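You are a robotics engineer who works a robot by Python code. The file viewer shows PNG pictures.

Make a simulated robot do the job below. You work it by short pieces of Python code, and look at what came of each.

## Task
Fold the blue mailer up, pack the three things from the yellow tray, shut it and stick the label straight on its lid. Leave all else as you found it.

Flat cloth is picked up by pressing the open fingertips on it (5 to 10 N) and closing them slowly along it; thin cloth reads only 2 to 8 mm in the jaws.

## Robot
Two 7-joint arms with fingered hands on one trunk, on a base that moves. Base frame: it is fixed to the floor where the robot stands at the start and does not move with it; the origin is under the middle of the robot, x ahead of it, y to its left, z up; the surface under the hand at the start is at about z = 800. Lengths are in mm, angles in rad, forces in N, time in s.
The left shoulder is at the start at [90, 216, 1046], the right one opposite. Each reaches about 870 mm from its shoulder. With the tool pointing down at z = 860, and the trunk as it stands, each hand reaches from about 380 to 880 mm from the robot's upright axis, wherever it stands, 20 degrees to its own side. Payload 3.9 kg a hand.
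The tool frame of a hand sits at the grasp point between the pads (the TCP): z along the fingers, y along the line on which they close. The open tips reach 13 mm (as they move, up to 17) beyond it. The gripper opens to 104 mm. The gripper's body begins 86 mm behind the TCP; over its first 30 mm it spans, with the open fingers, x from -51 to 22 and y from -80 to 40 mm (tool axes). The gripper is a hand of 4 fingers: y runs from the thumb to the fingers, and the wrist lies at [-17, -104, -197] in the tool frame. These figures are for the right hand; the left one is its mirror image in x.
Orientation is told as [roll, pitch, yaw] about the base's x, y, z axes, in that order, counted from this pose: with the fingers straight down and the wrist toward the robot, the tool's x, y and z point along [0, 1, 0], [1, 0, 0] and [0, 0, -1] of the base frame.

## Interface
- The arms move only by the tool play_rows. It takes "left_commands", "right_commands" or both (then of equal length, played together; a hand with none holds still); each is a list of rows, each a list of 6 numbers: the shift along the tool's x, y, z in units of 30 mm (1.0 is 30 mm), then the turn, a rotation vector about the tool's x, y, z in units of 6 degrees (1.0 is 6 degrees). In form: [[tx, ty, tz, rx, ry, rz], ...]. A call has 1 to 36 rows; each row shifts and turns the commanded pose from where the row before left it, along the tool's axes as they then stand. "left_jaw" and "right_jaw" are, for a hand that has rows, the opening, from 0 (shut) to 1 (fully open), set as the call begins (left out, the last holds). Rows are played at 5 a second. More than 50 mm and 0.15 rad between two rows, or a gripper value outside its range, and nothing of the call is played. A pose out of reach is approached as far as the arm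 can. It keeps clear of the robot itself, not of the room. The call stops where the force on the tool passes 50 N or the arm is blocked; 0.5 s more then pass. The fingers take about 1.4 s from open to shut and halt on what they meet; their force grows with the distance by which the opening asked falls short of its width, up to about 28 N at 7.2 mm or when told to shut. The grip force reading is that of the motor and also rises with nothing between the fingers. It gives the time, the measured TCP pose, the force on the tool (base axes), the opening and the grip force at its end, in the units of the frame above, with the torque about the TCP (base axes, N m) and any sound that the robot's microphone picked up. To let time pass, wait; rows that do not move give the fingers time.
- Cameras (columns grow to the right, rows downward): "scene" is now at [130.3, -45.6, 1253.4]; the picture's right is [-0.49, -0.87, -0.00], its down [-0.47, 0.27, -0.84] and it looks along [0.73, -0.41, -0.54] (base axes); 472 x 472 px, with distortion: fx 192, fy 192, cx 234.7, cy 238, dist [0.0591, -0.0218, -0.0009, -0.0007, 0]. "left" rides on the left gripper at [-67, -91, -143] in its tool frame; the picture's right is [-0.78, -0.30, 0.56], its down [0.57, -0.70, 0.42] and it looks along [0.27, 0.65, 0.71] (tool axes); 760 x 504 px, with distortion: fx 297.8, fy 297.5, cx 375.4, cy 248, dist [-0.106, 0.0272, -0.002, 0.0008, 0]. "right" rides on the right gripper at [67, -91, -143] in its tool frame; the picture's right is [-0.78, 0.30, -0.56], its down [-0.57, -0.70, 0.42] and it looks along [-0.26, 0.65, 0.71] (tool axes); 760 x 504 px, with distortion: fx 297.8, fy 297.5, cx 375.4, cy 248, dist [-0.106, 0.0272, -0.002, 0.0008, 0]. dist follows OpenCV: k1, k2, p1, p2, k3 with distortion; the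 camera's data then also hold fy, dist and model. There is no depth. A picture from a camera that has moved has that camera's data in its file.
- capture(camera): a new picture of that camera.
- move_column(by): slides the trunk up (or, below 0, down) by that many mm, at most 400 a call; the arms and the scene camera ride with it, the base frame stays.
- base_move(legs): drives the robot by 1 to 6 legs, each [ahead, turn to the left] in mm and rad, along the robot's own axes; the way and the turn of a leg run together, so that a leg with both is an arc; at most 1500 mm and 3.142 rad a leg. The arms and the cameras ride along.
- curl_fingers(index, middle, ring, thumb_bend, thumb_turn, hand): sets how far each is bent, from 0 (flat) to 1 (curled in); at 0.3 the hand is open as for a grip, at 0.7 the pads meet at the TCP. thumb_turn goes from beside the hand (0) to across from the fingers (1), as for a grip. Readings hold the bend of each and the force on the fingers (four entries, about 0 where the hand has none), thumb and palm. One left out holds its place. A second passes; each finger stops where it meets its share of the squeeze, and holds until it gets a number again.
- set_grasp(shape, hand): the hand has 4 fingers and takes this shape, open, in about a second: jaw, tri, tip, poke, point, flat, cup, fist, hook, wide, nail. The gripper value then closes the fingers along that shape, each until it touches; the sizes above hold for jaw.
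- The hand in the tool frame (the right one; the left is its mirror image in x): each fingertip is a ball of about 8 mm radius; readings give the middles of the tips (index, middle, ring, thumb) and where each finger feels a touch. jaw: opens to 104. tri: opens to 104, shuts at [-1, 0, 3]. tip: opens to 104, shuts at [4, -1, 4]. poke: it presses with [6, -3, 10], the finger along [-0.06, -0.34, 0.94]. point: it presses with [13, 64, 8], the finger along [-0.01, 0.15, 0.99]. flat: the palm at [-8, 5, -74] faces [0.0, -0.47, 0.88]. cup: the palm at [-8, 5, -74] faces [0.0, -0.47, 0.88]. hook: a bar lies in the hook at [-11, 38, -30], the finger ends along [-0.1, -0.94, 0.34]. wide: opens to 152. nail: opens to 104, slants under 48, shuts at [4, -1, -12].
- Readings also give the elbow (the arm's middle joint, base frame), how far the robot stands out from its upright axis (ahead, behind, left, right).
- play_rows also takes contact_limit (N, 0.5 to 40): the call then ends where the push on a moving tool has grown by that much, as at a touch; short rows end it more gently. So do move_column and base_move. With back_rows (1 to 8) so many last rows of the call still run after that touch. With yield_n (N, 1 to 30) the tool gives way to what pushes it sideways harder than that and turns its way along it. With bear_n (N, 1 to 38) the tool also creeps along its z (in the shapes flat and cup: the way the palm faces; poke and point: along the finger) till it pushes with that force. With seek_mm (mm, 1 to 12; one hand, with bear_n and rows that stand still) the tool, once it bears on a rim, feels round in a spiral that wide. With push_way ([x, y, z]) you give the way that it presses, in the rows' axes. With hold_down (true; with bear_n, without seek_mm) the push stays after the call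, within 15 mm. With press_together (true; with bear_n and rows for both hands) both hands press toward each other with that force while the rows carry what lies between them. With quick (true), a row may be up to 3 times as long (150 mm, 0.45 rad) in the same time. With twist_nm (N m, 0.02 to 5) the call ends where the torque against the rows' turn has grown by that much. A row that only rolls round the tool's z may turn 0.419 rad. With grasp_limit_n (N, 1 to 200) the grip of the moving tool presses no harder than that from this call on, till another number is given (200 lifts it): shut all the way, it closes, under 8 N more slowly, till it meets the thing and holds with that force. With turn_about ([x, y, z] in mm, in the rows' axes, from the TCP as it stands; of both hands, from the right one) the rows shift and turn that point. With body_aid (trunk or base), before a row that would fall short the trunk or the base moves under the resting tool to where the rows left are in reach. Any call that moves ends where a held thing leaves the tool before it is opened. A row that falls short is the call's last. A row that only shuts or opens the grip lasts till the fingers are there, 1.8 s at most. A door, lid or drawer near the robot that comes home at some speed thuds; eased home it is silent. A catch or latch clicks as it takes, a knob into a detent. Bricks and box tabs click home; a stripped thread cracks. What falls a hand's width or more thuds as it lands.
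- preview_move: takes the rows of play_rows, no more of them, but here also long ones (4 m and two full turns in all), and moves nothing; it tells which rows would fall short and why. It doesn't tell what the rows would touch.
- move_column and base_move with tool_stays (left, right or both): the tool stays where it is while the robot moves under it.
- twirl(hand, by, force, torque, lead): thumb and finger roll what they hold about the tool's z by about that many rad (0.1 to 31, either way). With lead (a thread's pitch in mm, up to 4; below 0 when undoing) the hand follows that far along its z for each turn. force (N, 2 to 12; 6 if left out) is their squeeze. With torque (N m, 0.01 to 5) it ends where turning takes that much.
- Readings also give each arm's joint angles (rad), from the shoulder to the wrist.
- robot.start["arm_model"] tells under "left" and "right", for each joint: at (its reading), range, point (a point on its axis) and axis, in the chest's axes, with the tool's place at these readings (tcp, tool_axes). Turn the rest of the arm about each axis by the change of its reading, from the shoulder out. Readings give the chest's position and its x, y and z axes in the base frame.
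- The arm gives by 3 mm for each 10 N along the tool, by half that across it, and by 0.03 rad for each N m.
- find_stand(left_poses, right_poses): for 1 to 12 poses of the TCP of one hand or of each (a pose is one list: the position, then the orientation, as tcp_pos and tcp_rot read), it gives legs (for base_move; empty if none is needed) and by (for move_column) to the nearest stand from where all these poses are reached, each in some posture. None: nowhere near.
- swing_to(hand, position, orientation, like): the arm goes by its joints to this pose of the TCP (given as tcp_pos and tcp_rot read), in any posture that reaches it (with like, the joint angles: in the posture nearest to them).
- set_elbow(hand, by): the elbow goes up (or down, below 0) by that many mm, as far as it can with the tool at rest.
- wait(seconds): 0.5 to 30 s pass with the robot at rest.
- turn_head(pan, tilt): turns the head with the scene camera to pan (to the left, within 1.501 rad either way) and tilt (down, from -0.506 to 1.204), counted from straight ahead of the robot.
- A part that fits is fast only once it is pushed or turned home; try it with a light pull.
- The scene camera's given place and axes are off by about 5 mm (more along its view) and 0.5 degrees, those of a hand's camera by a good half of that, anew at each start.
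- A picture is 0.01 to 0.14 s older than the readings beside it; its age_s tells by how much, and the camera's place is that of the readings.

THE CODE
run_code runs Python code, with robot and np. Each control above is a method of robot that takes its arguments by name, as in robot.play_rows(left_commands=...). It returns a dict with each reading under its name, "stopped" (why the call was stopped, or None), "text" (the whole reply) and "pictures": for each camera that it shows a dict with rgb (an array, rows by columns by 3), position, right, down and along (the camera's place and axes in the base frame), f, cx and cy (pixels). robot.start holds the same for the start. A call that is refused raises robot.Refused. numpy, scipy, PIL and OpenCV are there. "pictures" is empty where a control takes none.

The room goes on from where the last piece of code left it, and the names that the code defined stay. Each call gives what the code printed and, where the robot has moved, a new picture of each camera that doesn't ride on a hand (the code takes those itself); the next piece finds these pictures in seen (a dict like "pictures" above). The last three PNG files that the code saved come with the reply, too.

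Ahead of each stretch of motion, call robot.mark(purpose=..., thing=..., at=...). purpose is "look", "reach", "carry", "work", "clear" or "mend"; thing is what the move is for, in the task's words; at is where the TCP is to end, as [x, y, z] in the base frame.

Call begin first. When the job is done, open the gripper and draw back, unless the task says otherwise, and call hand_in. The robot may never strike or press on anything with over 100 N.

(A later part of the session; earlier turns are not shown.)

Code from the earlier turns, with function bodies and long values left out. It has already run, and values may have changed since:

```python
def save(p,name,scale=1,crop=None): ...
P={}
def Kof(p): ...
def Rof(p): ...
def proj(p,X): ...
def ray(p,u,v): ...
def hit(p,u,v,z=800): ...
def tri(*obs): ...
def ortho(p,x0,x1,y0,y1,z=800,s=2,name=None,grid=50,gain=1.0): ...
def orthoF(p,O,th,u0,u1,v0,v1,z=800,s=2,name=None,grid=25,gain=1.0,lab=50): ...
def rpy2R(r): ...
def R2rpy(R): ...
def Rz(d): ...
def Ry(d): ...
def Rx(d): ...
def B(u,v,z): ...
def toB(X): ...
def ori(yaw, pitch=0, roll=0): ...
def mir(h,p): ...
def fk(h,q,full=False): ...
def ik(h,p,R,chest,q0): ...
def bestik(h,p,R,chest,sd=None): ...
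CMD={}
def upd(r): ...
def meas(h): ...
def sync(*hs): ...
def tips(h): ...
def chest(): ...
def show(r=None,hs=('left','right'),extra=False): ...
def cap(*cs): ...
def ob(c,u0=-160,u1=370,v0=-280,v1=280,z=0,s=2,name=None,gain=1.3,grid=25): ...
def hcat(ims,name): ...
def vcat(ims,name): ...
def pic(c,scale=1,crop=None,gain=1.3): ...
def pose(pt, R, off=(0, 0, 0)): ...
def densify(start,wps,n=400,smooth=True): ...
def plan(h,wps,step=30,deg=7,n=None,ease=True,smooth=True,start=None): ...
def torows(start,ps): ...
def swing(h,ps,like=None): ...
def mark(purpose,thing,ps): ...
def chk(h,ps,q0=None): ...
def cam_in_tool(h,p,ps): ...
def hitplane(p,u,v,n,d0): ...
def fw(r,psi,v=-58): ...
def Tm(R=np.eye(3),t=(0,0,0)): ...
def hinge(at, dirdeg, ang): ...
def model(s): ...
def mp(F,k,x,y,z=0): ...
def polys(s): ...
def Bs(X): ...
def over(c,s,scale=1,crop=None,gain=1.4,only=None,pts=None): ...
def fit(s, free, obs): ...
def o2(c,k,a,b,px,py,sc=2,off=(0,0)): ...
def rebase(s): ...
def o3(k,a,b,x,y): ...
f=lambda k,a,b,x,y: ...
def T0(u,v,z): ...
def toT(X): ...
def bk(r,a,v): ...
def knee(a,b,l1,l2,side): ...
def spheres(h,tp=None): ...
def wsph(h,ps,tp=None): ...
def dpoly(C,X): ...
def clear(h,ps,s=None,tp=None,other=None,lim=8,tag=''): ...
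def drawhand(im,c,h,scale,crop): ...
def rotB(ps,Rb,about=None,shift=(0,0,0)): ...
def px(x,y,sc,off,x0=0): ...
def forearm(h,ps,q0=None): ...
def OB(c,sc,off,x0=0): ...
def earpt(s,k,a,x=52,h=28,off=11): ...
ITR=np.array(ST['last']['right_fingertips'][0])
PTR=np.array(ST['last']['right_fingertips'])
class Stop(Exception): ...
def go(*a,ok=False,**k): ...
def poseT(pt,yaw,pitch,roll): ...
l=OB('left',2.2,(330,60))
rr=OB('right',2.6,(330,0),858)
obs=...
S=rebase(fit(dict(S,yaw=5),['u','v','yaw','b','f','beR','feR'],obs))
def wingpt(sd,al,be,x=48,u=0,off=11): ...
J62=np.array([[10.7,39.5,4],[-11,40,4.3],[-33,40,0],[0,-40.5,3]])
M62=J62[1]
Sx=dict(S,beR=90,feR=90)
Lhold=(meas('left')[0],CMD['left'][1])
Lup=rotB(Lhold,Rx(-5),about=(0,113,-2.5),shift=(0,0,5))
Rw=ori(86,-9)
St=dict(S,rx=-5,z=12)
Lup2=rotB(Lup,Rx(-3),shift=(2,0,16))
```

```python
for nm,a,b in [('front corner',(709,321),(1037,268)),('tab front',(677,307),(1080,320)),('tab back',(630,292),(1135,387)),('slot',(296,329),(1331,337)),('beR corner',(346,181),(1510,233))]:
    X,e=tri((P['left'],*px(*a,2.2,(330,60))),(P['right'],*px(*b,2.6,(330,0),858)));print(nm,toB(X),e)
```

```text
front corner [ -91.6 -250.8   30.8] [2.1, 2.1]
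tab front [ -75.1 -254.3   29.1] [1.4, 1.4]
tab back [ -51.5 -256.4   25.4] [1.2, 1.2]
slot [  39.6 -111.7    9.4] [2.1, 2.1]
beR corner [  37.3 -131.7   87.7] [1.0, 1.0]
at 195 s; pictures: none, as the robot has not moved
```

```python
W=[pose((-54,-252,8),ori(86,-8),ITR),pose((-50,-232,20),ori(86,-2),ITR),pose((-38,-222,30),ori(87,6),ITR)]
for ps in W: clear('right',ps,None,PTR,lim=12)
mark('reach','blue mailer right side wall',W[-1])
r=go(right=W,step=12,deg=4)
Lpress=rotB(Lhold,np.eye(3),shift=(1,0,-9))
mark('work','blue mailer (hold it down by the front wall)',Lhold)
r=go(left=[rotB(Lhold,np.eye(3),shift=(1,0,2)),Lpress],step=9,deg=3,hold=1)
cap()
hcat([pic('left',2.2,(330,60,720,330),1.6),pic('right',2.6,(300,0,600,228),1.6)],'l.png')
```

```text
right [ -44. -351.   -3.] ['table:index2 2']
 right [ -40. -329.   -1.] ['table:thumb 11']
 right [ -26. -315.   -4.] ['table:thumb 11']
t 197.5 stopped: None
   left_touch : [[-8.3, -0.9, 3.4], [9.3, -3.4, 2.9], [28.9, -6.8, 0.3], [1.6, -5.7, 0.7]]
   right_touch : [[14.6, 67.7, -63.5], None, None, None]
   right joints allow a turn about the tool's z of : [4.363, -0.698]
right tcpB [ -24.4 -316.5   -2.8] err [ 1.6 -1.6  1. ] 0.4deg F [-0.7 -1.  -0.5] w 63.2 ff [0.5, 0.1, 0.0, 0.0, 0.0, 0.0] q [ 0.86  0.89 -0.55  0.94  1.82 -1.77 -1.73]
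   tips [[-35.6, -217.2, 40.1], [-14.0, -334.2, 31.8], [3.6, -337.2, 37.4], [-31.1, -293.6, 17.8]] elbow [-321. -269.  223.]
t 199.6 stopped: None
   left_touch : [[-7.0, -2.2, 3.0], [10.9, -3.5, 3.7], [29.8, -5.8, -1.8], [1.2, -5.6, 1.2]]
   right_touch : [[14.0, 73.2, -56.0], None, None, None]
   left joints allow a turn about the tool's z of : [5.585, -0.698]
left tcpB [-75.1  50.4  47.1] err [-0.8 -2.3  9.5] 0.8deg F [-0.6 -1.1 17.4] w 0.0 ff [16.9, 8.0, 3.4, 0.1, 26.5, 0.0] q [ 0.46  0.73 -1.18  2.43 -0.09 -1.45  1.74]
   tips [[-73.7, 43.0, 47.3], [-71.1, 58.9, 40.4], [-69.4, 77.0, 37.1], [-85.8, 52.1, 44.3]] elbow [-129.  504.  110.]
at 200 s; pictures: scene, l.png
```

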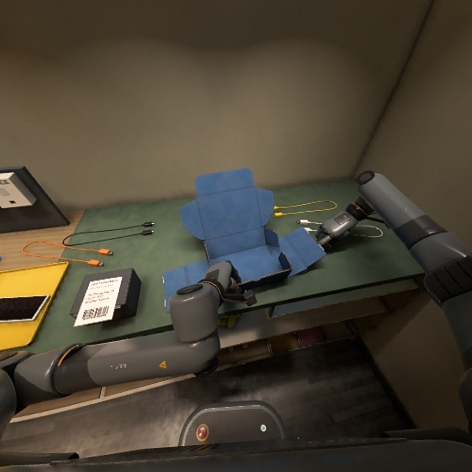

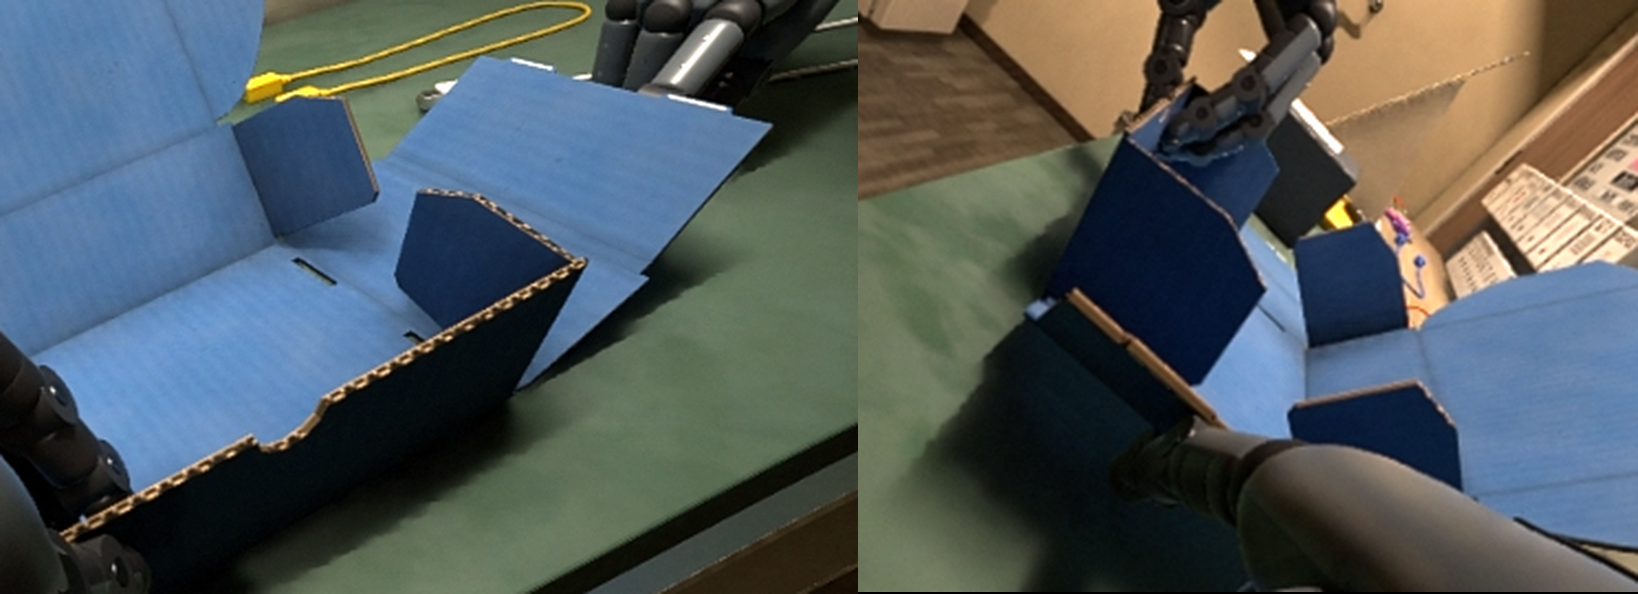

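```python
l=OB('left',2.2,(330,60));rr=OB('right',2.6,(300,0),858)
obs=[l('base',54,-106.5,294,260),l('base',24,-106.5,335,284),l('iR',66.5,69,480,56),l('iR',66.5,-69,773,124),l('f',67.5,10,324,402),l('f',67.5,110.5,583,264),l('lid',0,-102,219,124),l('beR',70,50,344,99),l('feR',70,-50,416,193),l('oR',68.5,-75.5,649,277),
rr('beR',70,50,1419,382),rr('feR',70,-50,1263,288),rr('base',73.5,110.5,1307,348),rr('lid',0,102,1422,328)]
S=rebase(fit(dict(S,yaw=-4,oR=18,iR=15),['u','v','yaw','b','f','beR','feR','oR','iR'],obs))
show(None)
```

```text
{'u': -0.2, 'v': -8.7, 'yaw': -3.5, 'b': 58.4, 'f': 79.2, 'beR': 76.7, 'feR': 88.8, 'oR': 20.8, 'iR': 9.9} res [ 0.5  1.8 -0.4  2.4 -0.8  0.3  1.2  0.1 -0.1  2.3  2.2 -1.5 -0.9  2.6  0.6  2.2 -0.9 -0.5  0.5  0.1 -0.2  0.3  5.7  2.7  0.3  2.8 -1.5  2.3]
frame {'O': array([ 538.6, -304.7,  803. ]), 'th': -7.7}
left tcpB [-78.3  54.4  47.1] err [-0.7 -2.3  9.5] 0.8deg F [-0.5 -1.2 17.4] w 0.0 ff [16.9, 8.0, 3.4, 0.1, 26.5, 0.0] q [ 0.46  0.73 -1.18  2.43 -0.09 -1.45  1.74]
   tips [[-76.5, 47.1, 47.3], [-74.9, 63.2, 40.4], [-74.3, 81.3, 37.1], [-89.2, 55.5, 44.3]] elbow [-159.  504.  110.]
right tcpB [  -6.8 -307.8   -3.8] err [ 0.2 -0.6  0. ] 0.4deg F [ 0.6 -1.5 -0.7] w 50.0 ff [1.0, 0.0, 0.0, 0.1, 0.0, 0.0] q [ 0.86  0.89 -0.55  0.94  1.82 -1.77 -1.74]
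   tips [[-23.7, -220.3, 24.5], [4.6, -324.9, 30.8], [22.2, -326.9, 36.4], [-15.0, -285.4, 16.9]] elbow [-304. -280.  223.]
at 200 s; pictures: none, as the robot has not moved
```

```python
W1=[pose(wingpt('R',al,8,x,u,off),ori(90,pt),ITR) for al,x,u,off,pt in [(36,40,-16,18,14),(56,42,-12,14,24)]]
W2=[pose(wingpt('R',80,5,46,5,12),ori(90,27),M62)]
for ps in W1: clear('right',ps,dict(S,oR=0,iR=0),PTR,lim=8)
go(right=W1+W2,preview=True,step=14)
mark('work','blue mailer right side wall',W2[-1])
r=go(right=W1,step=15,quiet=True)
r=go(right=W2,step=14,n=7,right_jaw=0.62,hold=2)
show(None,('left',))
cap();St=dict(S,oR=82,iR=6,beR=88)
hcat([over('left',St,1.6,(330,0,720,330)),over('right',St,1.3,(200,0,700,406))],'l.png')
```

```text
right [   1. -301.   13.] []
 right [   5. -263.   33.] []
15 rows: every row is in reach
right fingertips at the last pose, as now bent (base frame): [[503.0, -408.0, 965.0], [516.0, -511.0, 933.0], [534.0, -519.0, 937.0], [503.0, -467.0, 934.0]]
t 205.1 stopped: None
   left_mean force : [-2.21, -1.75, 14.82]
   left_touch : [[-6.9, -2.3, 3.6], [10.6, -4.6, 4.1], [28.4, -6.6, -1.2], [0.1, -5.9, 1.0]]
   right_mean force : [-0.63, -0.68, 0.18]
   right_touch : [None, [-11.7, 59.1, -4.2], None, None]
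   right joints allow a turn about the tool's z of : [4.189, -1.571]
right tcpB [  -6.1 -180.7  104.3] err [-0.1 -1.5  0.4] 0.2deg F [-0.2 -0.8 -1.4] w 65.3 ff [0.0, 0.7, 0.0, 0.0, 0.1, 0.0] q [ 0.74  0.93 -0.36  1.31  2.2  -1.74 -1.36]
   tips [[-16.1, -144.2, 118.6], [4.9, -143.1, 119.1], [26.9, -145.1, 122.6], [-6.2, -216.4, 82.7]] elbow [-334. -291.  212.]
left tcpB [-78.1  54.8  46.9] err [-0.4 -2.   9.3] 0.7deg F [-3.1 -1.1 14.3] w 0.0 ff [15.6, 7.5, 2.9, 0.0, 25.1, 0.0] q [ 0.47  0.73 -1.19  2.43 -0.09 -1.46  1.75]
   tips [[-76.2, 47.4, 47.1], [-74.7, 63.5, 40.2], [-74.1, 81.6, 36.9], [-88.9, 55.8, 44.1]] elbow [-160.  505.  112.]
at 205 s; pictures: scene, l.png
```

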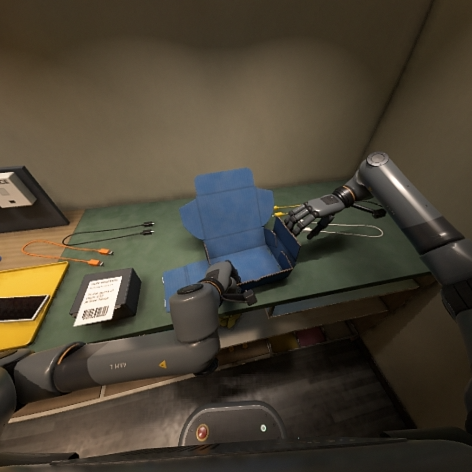

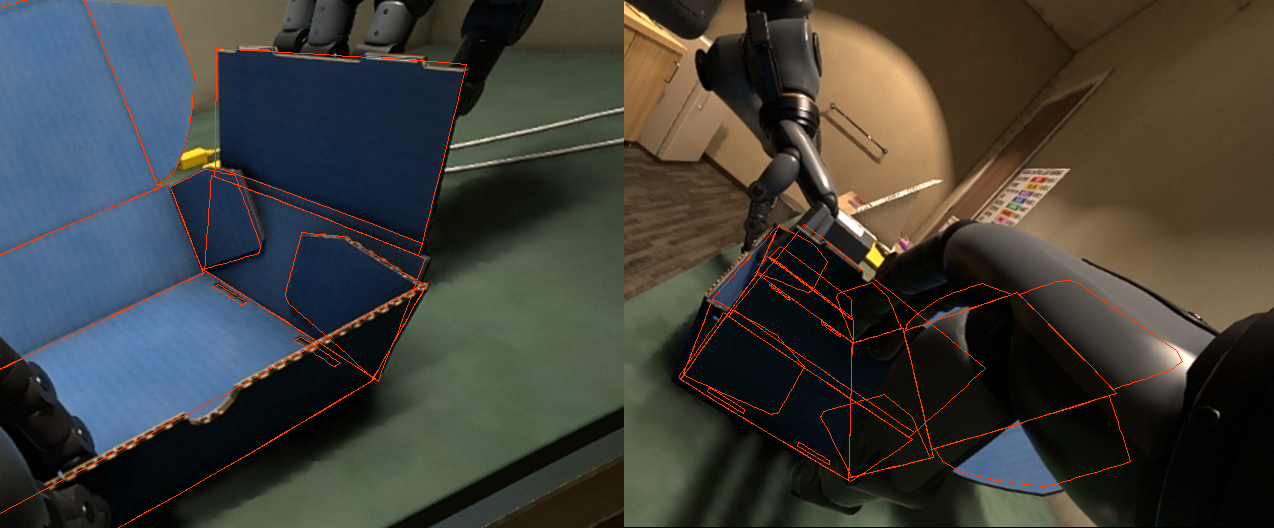

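```python
W=[pose(wingpt('R',91,be,48,5,12),ori(90,pt),M62) for be,pt in [(8,27),(35,27),(60,27),(82,26)]]
mark('work','blue mailer right inner wall',W[-1])
r=go(right=W,step=12,hold=2)
cap();St=dict(S,oR=90,iR=82,beR=100,feR=92,b=62)
hcat([over('left',St,2,(330,0,720,330)),over('scene',St,6,(200,180,340,290))],'l.png')
```

```text
t 207.8 stopped: None
   left_mean force : [-2.88, -1.82, 14.55]
   left_touch : [[-6.9, -1.6, 2.6], [10.9, -4.5, 3.7], [29.0, -6.6, -0.7], [0.3, -6.0, 0.9]]
   right_mean force : [-0.79, -2.72, 3.12]
   right_touch : [None, [-11.4, 39.9, 13.0], None, None]
   right joints allow a turn about the tool's z of : [3.84, -1.92]
right tcpB [ -4.6 -99.9  78.1] err [ 1.4 -0.4  1.1] 0.4deg F [ 0.5 -2.5  3.7] w 65.2 ff [0.0, 3.1, 0.0, 0.1, 0.1, 0.0] q [ 0.67  0.89 -0.42  1.53  2.15 -1.55 -1.27]
   tips [[-15.1, -63.0, 92.8], [6.3, -62.1, 92.4], [28.3, -64.0, 95.9], [-4.6, -135.8, 57.0]] elbow [-340. -278.  187.]
at 208 s; pictures: scene, l.png
```

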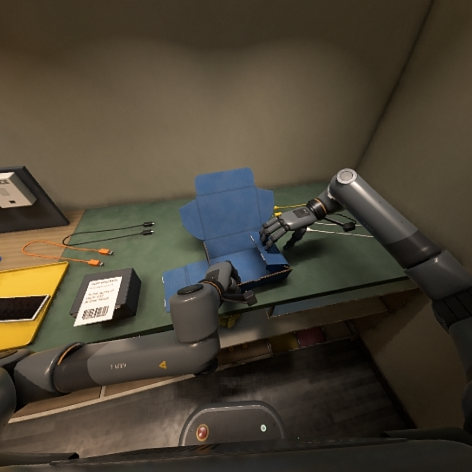

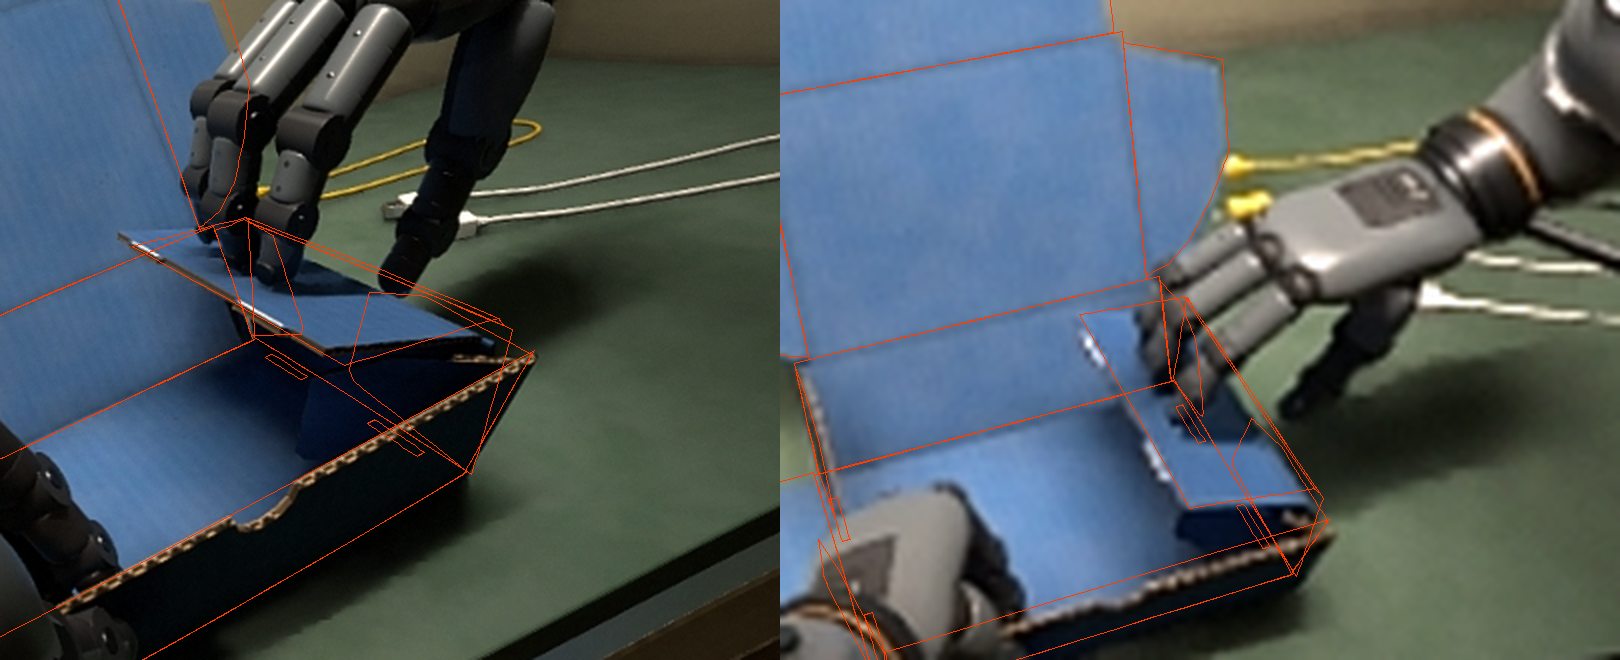

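```python
l=OB('left',2,(330,0))
obs=[l('iR',66.5,69,119,235),l('iR',66.5,-69,327,350),l('oR',68.5,-75.5,492,342),l('f',67.5,110.5,533,356),l('f',67.5,10,296,488),l('feR',70,-6.5,297,450),l('beR',70,6.5,240,338)]
S9=fit(dict(S,oR=100,iR=70,feR=115,beR=110),['oR','iR','feR','beR','f'],obs)
hcat([pic('left',4,(370,90,620,260),2.2),pic('right',2,(200,80,600,420),2.2)],'l.png')
```

```text
{'oR': 97.5, 'iR': 66.4, 'feR': 140.7, 'beR': 123.8, 'f': 77.9} res [-1.6 -0.4  0.   0.2  0.9 -0.7  2.4 -1.7 -0.2 -1.1 -0.3 -0.   0.8  1.9]
at 208 s; pictures: l.png
```

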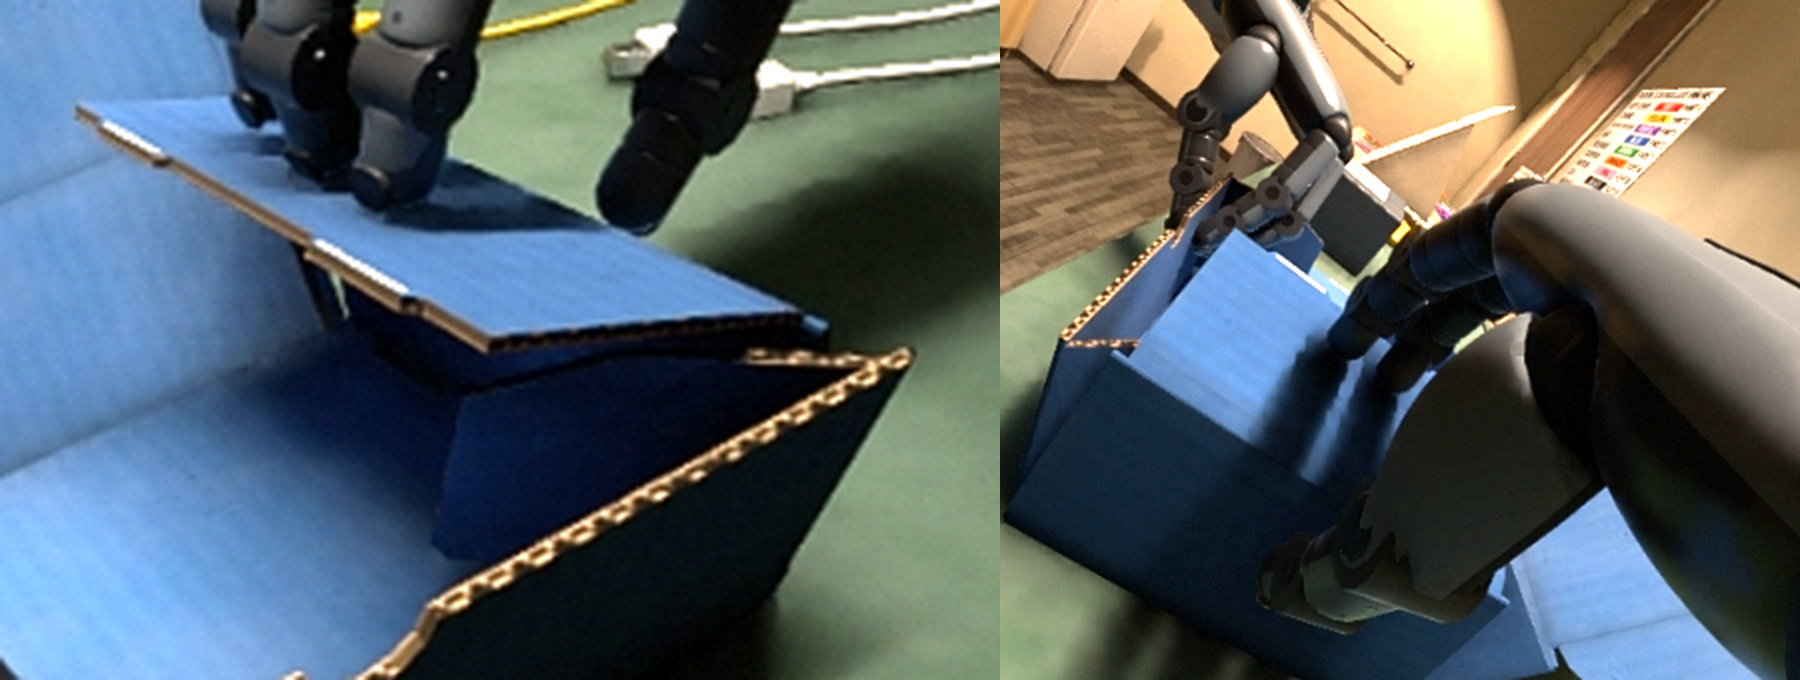

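```python
W=[pose(wingpt('R',al,be,44,5,10),ori(90,pt),M62) for al,be,pt in [(93,78,26),(88,92,24)]]
print([wingpt('R',al,be,44,5,10) for al,be in [(97.5,66),(93,78),(88,92)]])
mark('work','blue mailer right inner wall',W[-1])
r=go(right=W,step=5,hold=2)
cap()
hcat([pic('left',4,(370,90,620,260),2.2),pic('right',2,(200,80,600,420),2.2)],'l.png')
```

```text
[array([  5. , -60.8,  94.6]), array([  5. , -63.5,  89.6]), array([  5. , -67.2,  82.8])]
t 209.1 stopped: None
   left_mean force : [-2.67, -2.92, 13.95]
   left_touch : [[-7.4, -1.9, 2.5], [11.1, -4.5, 4.1], [29.0, -6.8, -0.9], [0.9, -5.3, 0.8]]
   right_mean force : [-0.37, 0.84, 5.94]
   right_touch : [None, [-9.2, 43.5, 13.3], None, None]
   right joints allow a turn about the tool's z of : [3.84, -1.92]
right tcpB [  -5.7 -104.2   72.9] err [0.3 1.4 2.5] 1.0deg F [0.4 1.1 6.2] w 66.3 ff [0.0, 6.1, 0.0, 0.1, 0.0, 0.0] q [ 0.68  0.89 -0.43  1.53  2.13 -1.55 -1.28]
   tips [[-16.3, -66.9, 86.6], [5.4, -63.4, 86.8], [27.1, -67.8, 89.8], [-5.7, -140.7, 52.7]] elbow [-338. -283.  192.]
at 209 s; pictures: scene, l.png
```

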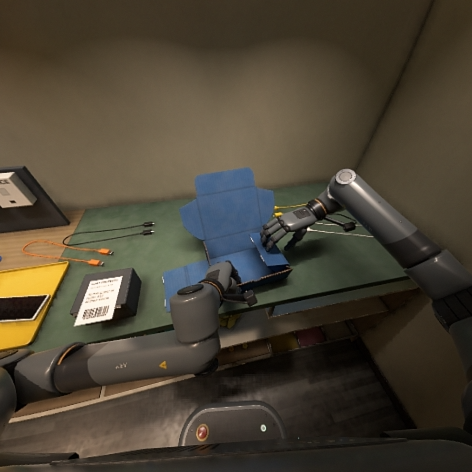

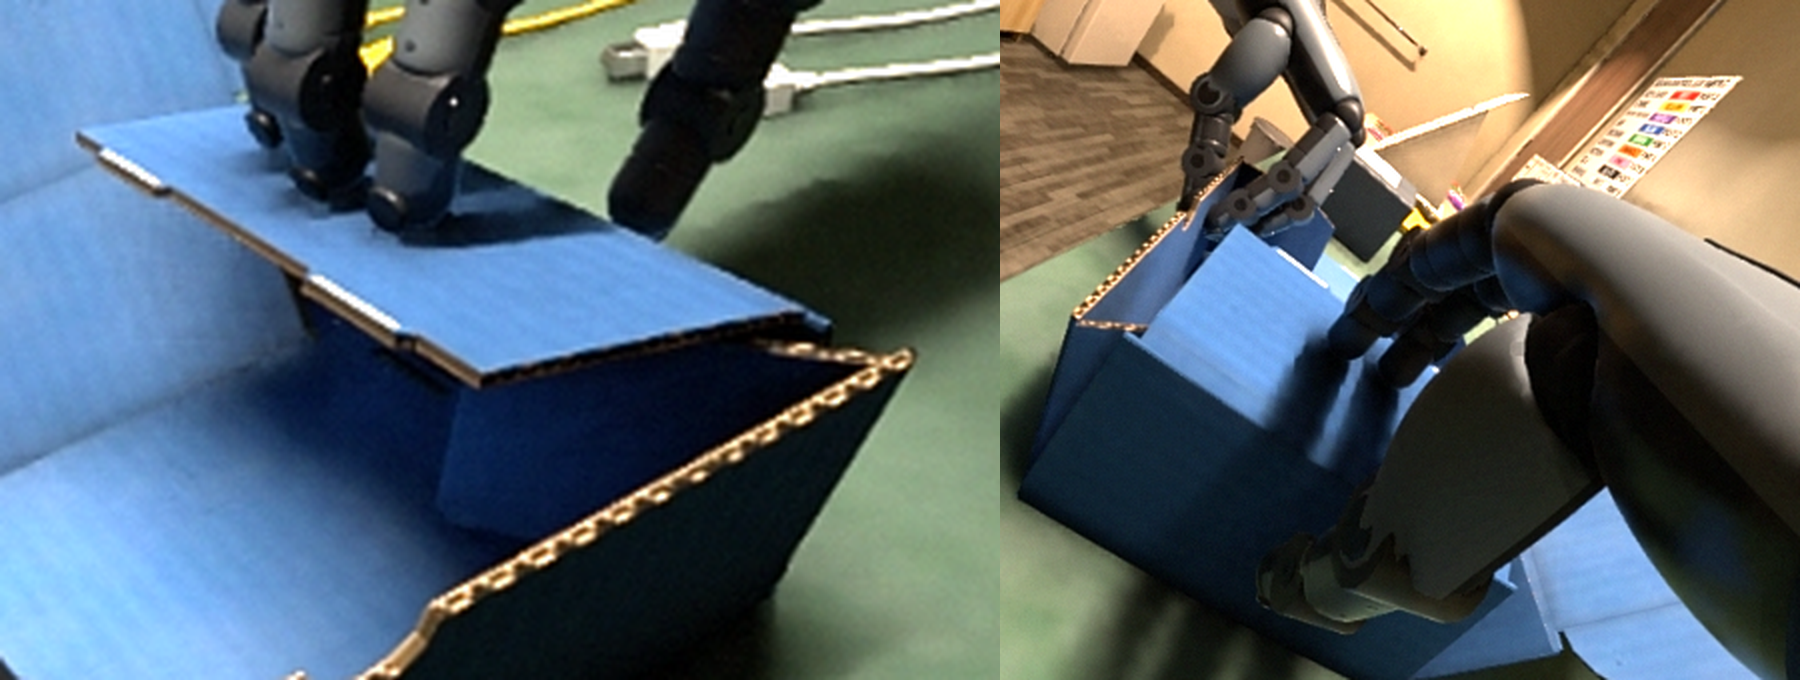

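```python
W=[rotB(CMD['right'],np.eye(3),shift=(0,-12,-1))]
mark('work','blue mailer right inner wall',W[-1])
r=go(right=W,step=4,hold=2)
cap()
hcat([pic('left',4,(370,90,620,260),2.2),pic('right',2,(200,80,600,420),2.2)],'l.png')
```

```text
t 211.1 stopped: None
   left_mean force : [-2.33, -2.87, 14.02]
   left_touch : [[-7.9, -1.8, 3.3], [11.0, -4.2, 4.0], [29.7, -6.0, -1.6], [-0.4, -6.6, 0.6]]
   right_mean force : [-0.33, 0.79, 6.73]
   right_touch : [None, [-10.3, 39.2, 12.3], None, None]
   right joints allow a turn about the tool's z of : [3.84, -1.92]
right tcpB [  -5.  -116.3   73. ] err [1.  1.2 3.6] 1.0deg F [-0.4  0.9  6. ] w 64.8 ff [0.0, 5.7, 0.1, 0.1, 0.1, 0.1] q [ 0.68  0.89 -0.42  1.49  2.13 -1.58 -1.3 ]
   tips [[-15.6, -79.0, 86.7], [6.0, -78.1, 85.6], [27.8, -79.9, 89.9], [-4.9, -152.8, 52.8]] elbow [-337. -284.  189.]
at 211 s; pictures: scene, l.png
```

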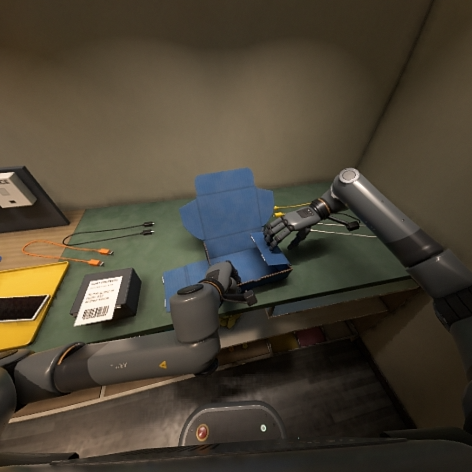

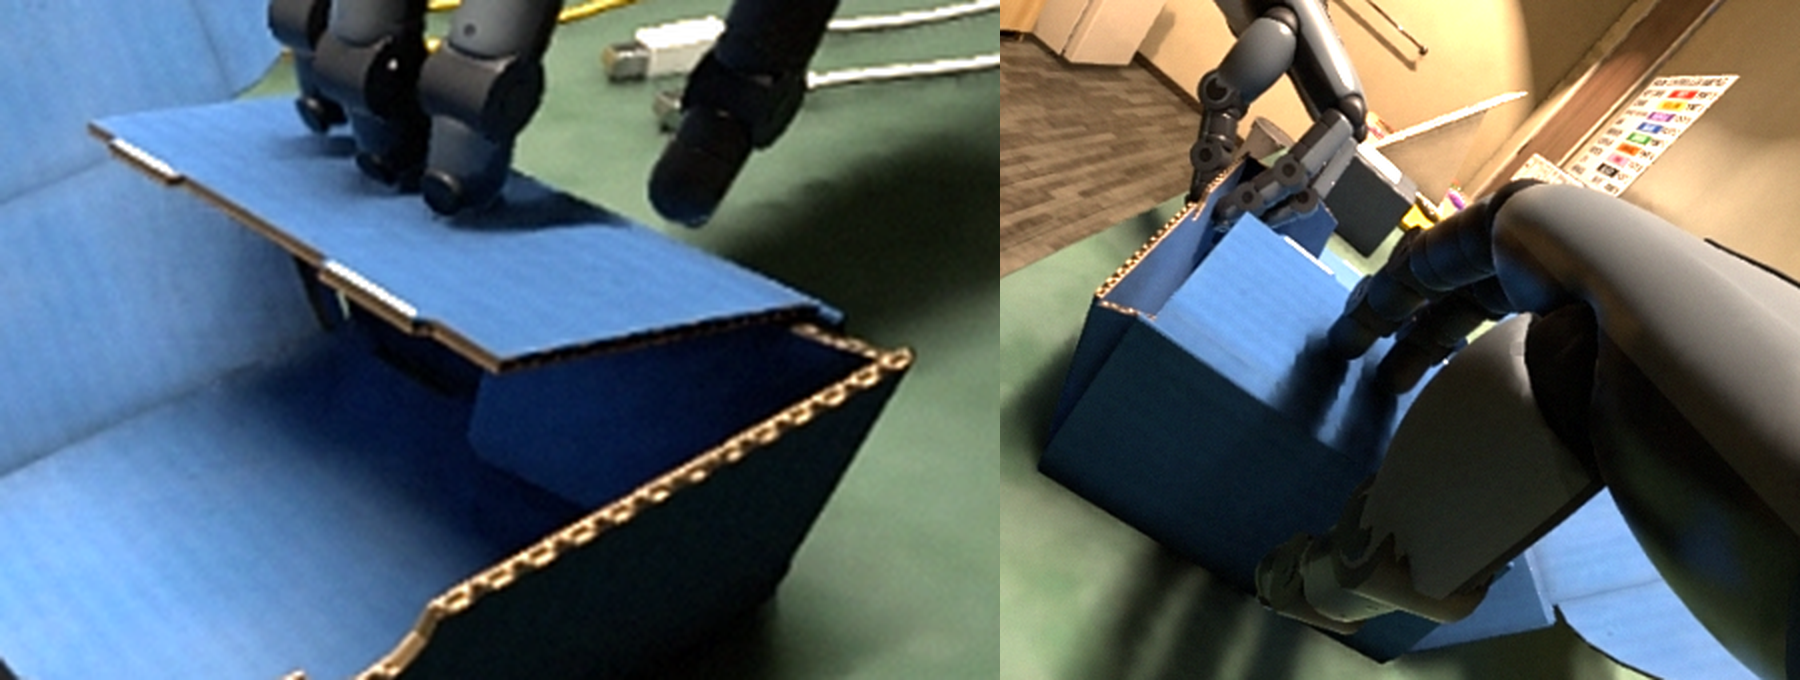

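```python
l=OB('left',4,(370,90))
obs=[l('iR',66.5,69,88,124),l('iR',66.5,-69,499,360),l('oR',68.5,-75.5,842,318),l('f',67.5,110.5,912,355),l('feR',70,-6.5,468,440)]
S9=fit(dict(S9,feR=115),['oR','iR','feR','f'],obs)
ims=[pic('left',7,(410,120,510,200),3.0)]+[over('left',dict(S9,beR=e),7,(410,120,510,200),3.0,only=['beR','b','slot1']) for e in (105,125)]
hcat(ims,'l.png')
hcat([pic('scene',10,(235,215,305,285),2.0),over('scene',dict(S9,beR=120),10,(235,215,305,285),2.0)],'s.png')
```

```text
{'oR': 95.1, 'iR': 73.0, 'feR': 115.4, 'f': 77.6} res [-1.4 -0.   0.9  0.2 -0.5 -1.2  1.4 -2.1 -0.5 -0.3]
at 211 s; pictures: s.png
```

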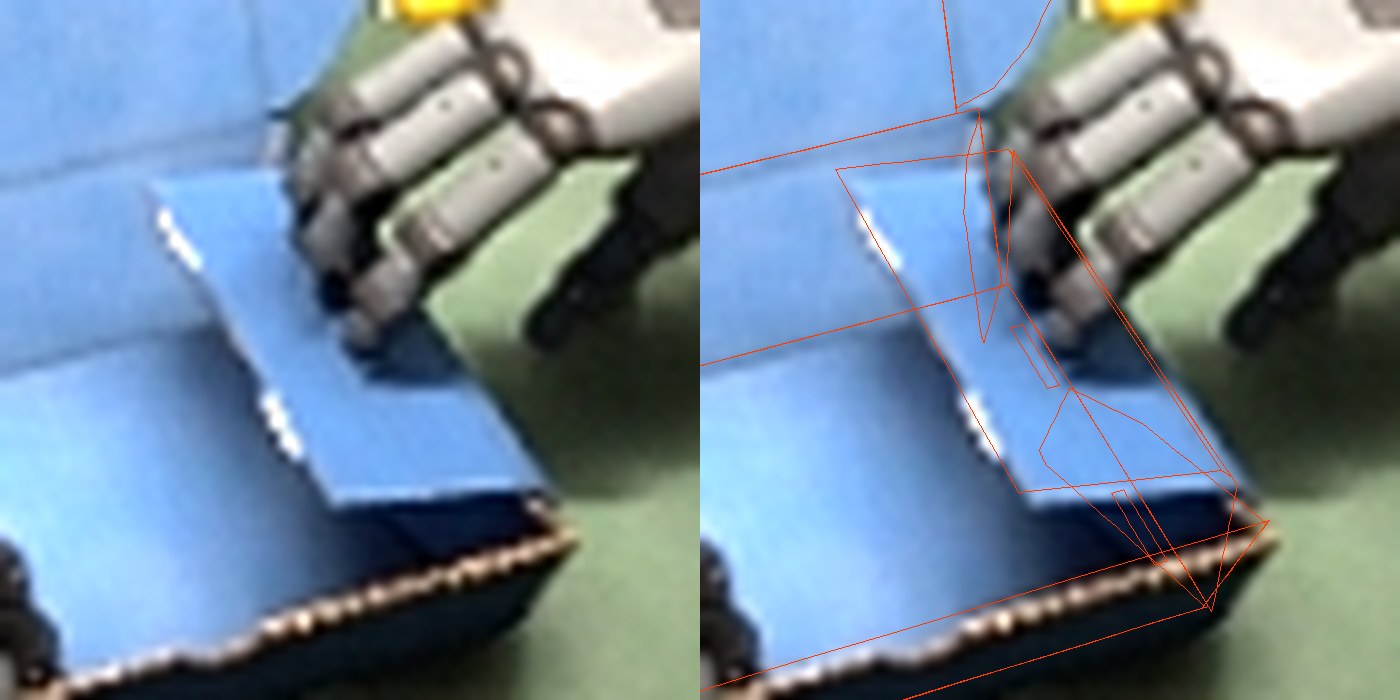

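View /workdir/runs/start0/l.png

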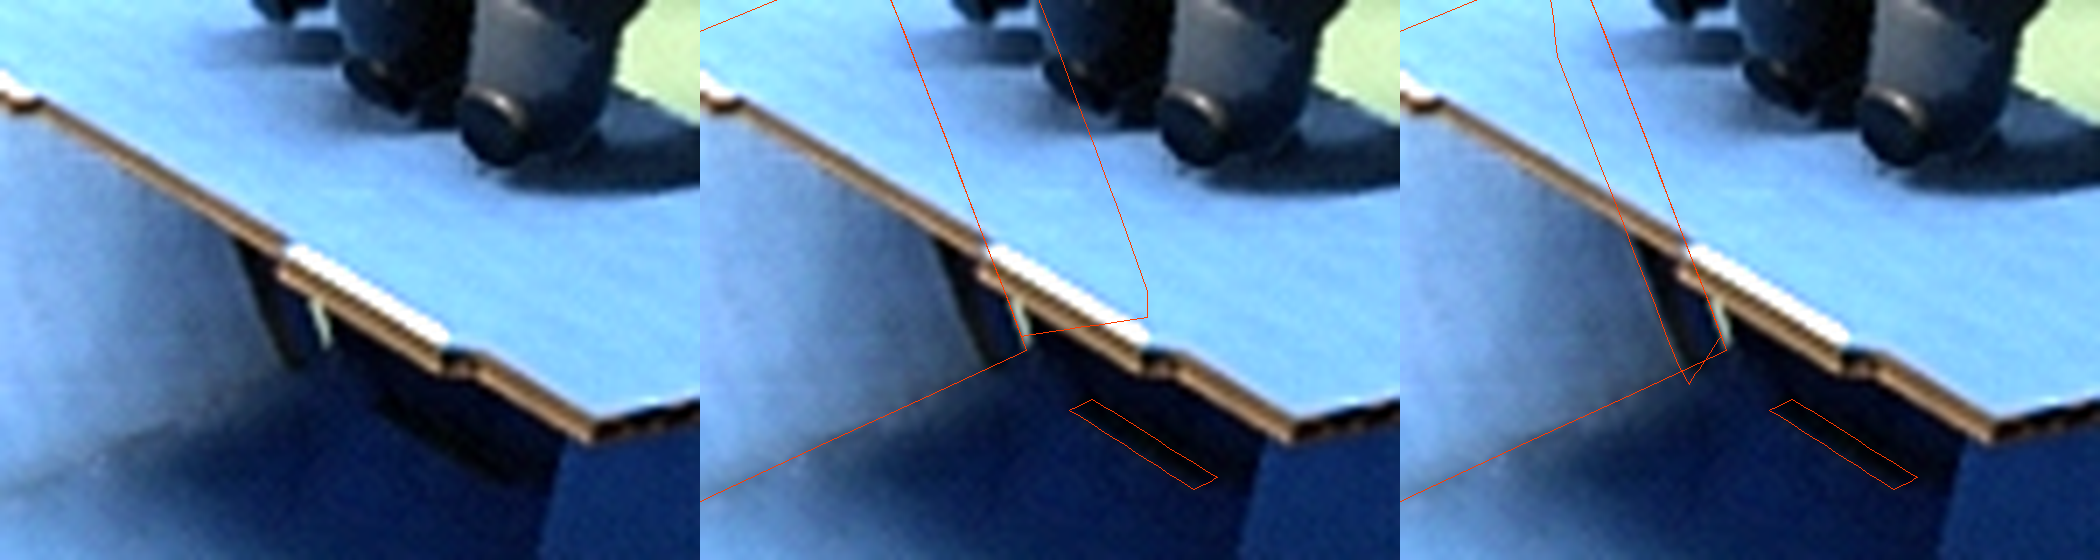

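```python
W=[pose(wingpt('R',al,be,x,5,9),ori(90,pt),M62) for al,be,x,pt in [(95,82,35,24),(94,98,38,21)]]
print([wingpt('R',al,be,x,5,9) for al,be,x in [(95,73,30),(95,82,35),(94,98,38)]])
mark('work','blue mailer right inner wall',W[-1])
r=go(right=W,step=5,hold=2)
cap()
hcat([pic('left',4,(370,90,620,260),2.6),pic('right',2,(200,80,600,420),2.2)],'l.png')
```

```text
[array([  5. , -75.6,  87.8]), array([  5. , -68.2,  83.2]), array([  5. , -64.4,  72.8])]
t 213.4 stopped: None
   left_mean force : [-4.64, -0.77, 13.55]
   left_touch : [[-7.1, -2.9, 2.7], [10.9, -4.5, 3.2], [28.7, -5.8, -1.7], [0.3, -7.1, 0.7]]
   right_mean force : [-1.31, -4.32, 8.56]
   right_touch : [None, [-9.0, 40.1, 12.2], None, None]
   right joints allow a turn about the tool's z of : [3.84, -1.92]
right tcpB [  -5.6 -105.7   67.3] err [ 0.4 -2.4  4.8] 1.1deg F [ 0.1 -5.5  8.9] w 65.6 ff [0.1, 9.0, 0.0, 0.0, 0.0, 0.0] q [ 0.68  0.89 -0.45  1.55  2.08 -1.53 -1.26]
   tips [[-16.0, -67.7, 79.0], [3.8, -66.8, 79.5], [27.4, -68.6, 82.4], [-5.7, -143.2, 49.1]] elbow [-342. -283.  191.]
at 213 s; pictures: scene, l.png
```

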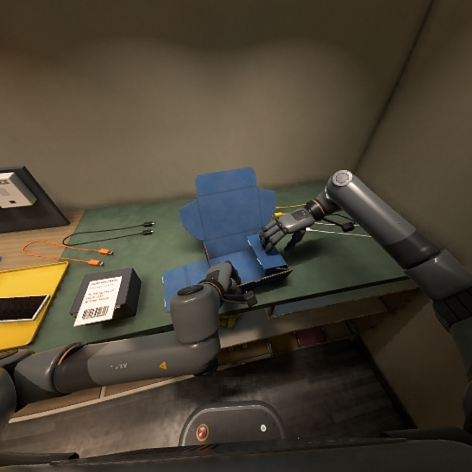

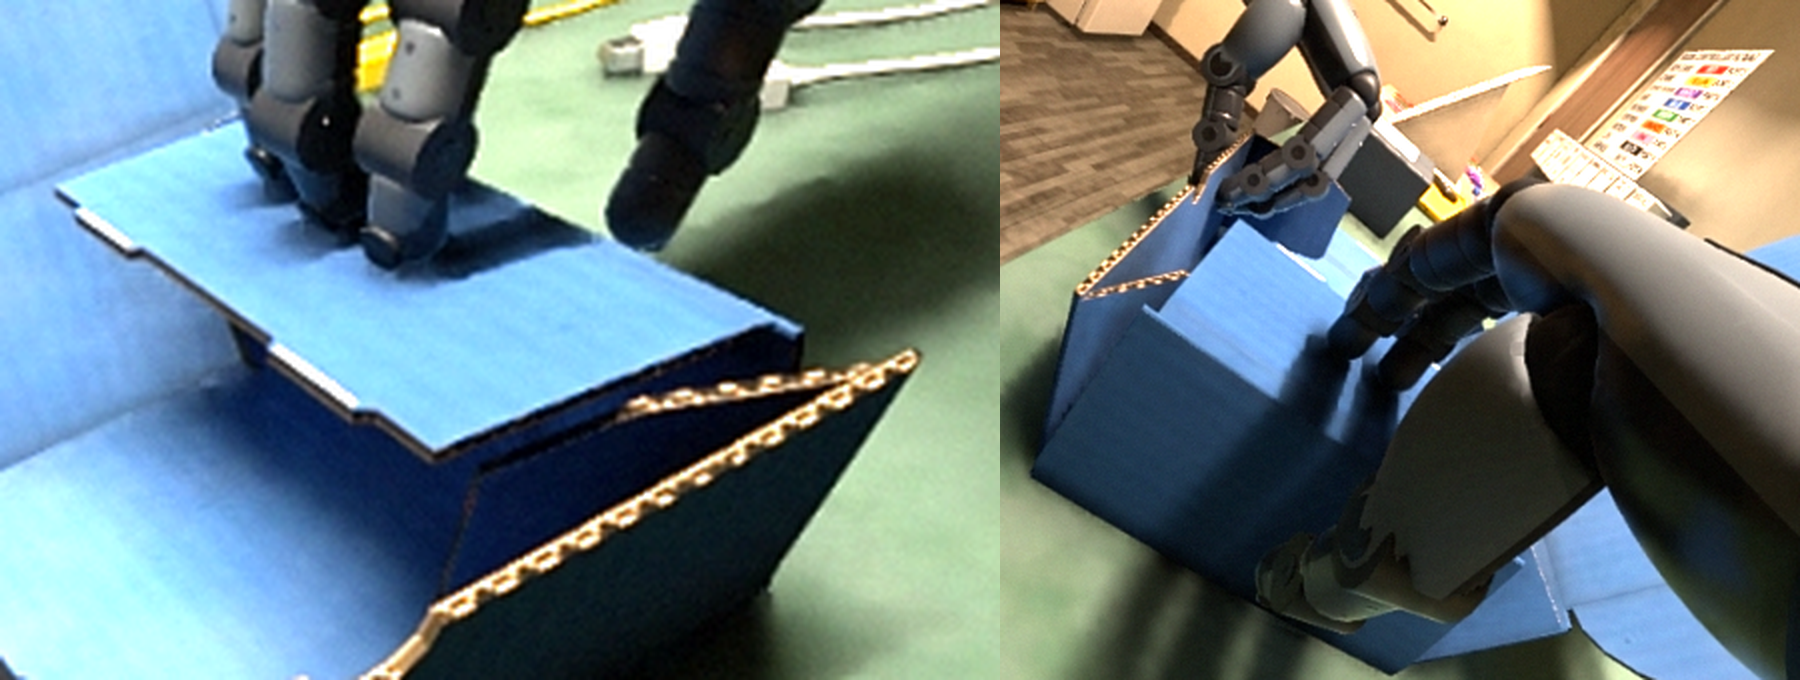

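```python
l=OB('left',4,(370,90))
obs=[l('iR',66.5,69,55,187),l('iR',66.5,-69,432,450),l('oR',68.5,-75.5,803,330),l('f',67.5,110.5,918,355),l('feR',70,-50,478,470)]
S9=fit(dict(S9,feR=150),['oR','iR','feR','f'],obs)
F,_=model(S9);print(np.linalg.inv(F['iR'])@np.r_[tips('right')[1],1])
W=[pose(wingpt('R',al,be,x,5,7),ori(90,pt),M62) for al,be,x,pt in [(99,100,33,18),(96,120,34,12),(92,140,35,6)]]
print([wingpt('R',al,be,x,5,7) for al,be,x in [(99,100,33),(96,120,34),(92,140,35)]])
```

```text
{'oR': 101.9, 'iR': 75.7, 'feR': 156.8, 'f': 75.9} res [-1.1 -0.   1.9  0.3 -1.1  0.1  0.5 -2.   1.7 -0.6]
[27.8  3.8 -7.4  1. ]
[array([  5. , -63.7,  66.6]), array([  5. , -68.7,  56.2]), array([  5. , -77.8,  47. ])]
at 213 s; pictures: none, as the robot has not moved
```

```python
seq=[(100,95,29,18),(97,115,30,13),(93,138,31,8)]
W=[pose(wingpt('R',al,be,x,5,3),ori(90,pt),M62) for al,be,x,pt in seq]
print([wingpt('R',al,be,x,5,3) for al,be,x,pt in seq])
mark('work','blue mailer right inner wall (set its crease)',W[-1])
r=go(right=W[:2],step=6,hold=1)
cap()
hcat([pic('left',4,(370,90,620,260),2.6),pic('right',2,(200,80,600,420),2.2)],'l.png')
```

```text
[array([  5. , -67.3,  66.1]), array([  5. , -72.2,  57.2]), array([  5. , -81.9,  48.1])]
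t 214.9 stopped: None
   left_touch : [[-6.6, -1.6, 2.6], [11.0, -3.9, 3.1], [29.4, -6.0, -1.2], [0.8, -5.7, 0.6]]
   right_touch : [[10.0, 35.2, 8.9], [-10.1, 40.5, 12.9], None, None]
   right joints allow a turn about the tool's z of : [3.665, -2.094]
right tcpB [  -5.  -110.3   54.4] err [1.  1.8 2. ] 0.7deg F [-0.3  2.5  4.6] w 64.9 ff [0.8, 3.8, 0.1, 0.1, 0.0, 0.0] q [ 0.71  0.93 -0.52  1.61  1.98 -1.51 -1.23]
   tips [[-14.5, -71.4, 59.3], [5.9, -68.7, 59.7], [28.0, -71.5, 63.9], [-5.1, -150.0, 41.7]] elbow [-336. -286.  201.]
at 215 s; pictures: scene, l.png
```

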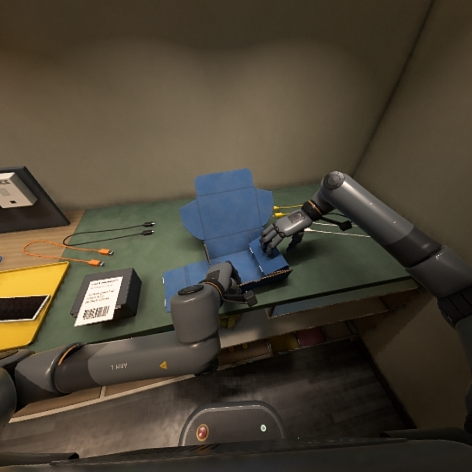

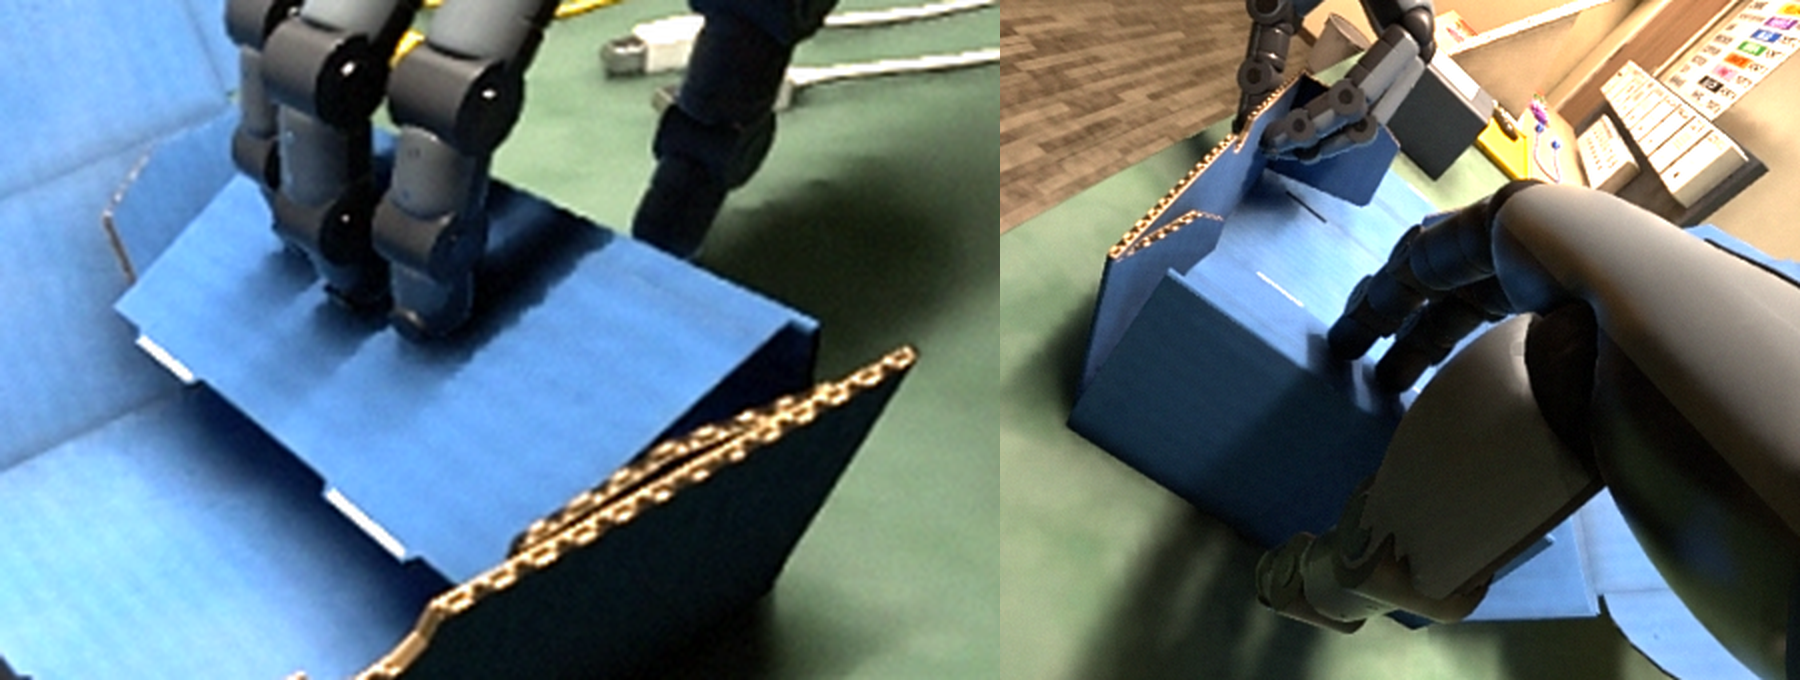

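```python
seq=[(95,132,33,9),(90,152,36,3)]
W=[pose(wingpt('R',al,be,x,5,6),ori(90,pt),M62) for al,be,x,pt in seq]
print([wingpt('R',al,be,x,5,6) for al,be,x,pt in seq])
mark('work','blue mailer right inner wall (set its crease)',W[-1])
r=go(right=W,step=6,hold=1)
cap()
hcat([pic('left',4,(370,90,620,260),2.2),pic('right',2,(200,80,600,420),2.2)],'l.png')
```

```text
[array([  5. , -74.5,  50.2]), array([  5., -85.,  41.])]
t 216.6 stopped: None
   left_touch : [[-7.3, -3.0, 4.4], [11.3, -3.5, 3.9], [29.5, -5.7, -1.2], [0.2, -6.3, 1.1]]
   right_touch : [None, [-10.6, 39.6, 13.1], None, None]
   right joints allow a turn about the tool's z of : [3.665, -2.269]
right tcpB [  -4.5 -125.2   43.6] err [ 1.5 -0.   0.4] 0.3deg F [0.1 0.1 0.7] w 64.9 ff [0.0, 1.3, 0.1, 0.1, 0.0, 0.0] q [ 0.74  0.96 -0.59  1.67  1.85 -1.5  -1.17]
   tips [[-14.8, -84.8, 41.4], [6.5, -84.8, 42.0], [28.5, -85.2, 45.9], [-4.6, -166.5, 38.3]] elbow [-335. -289.  211.]
at 217 s; pictures: scene, l.png
```

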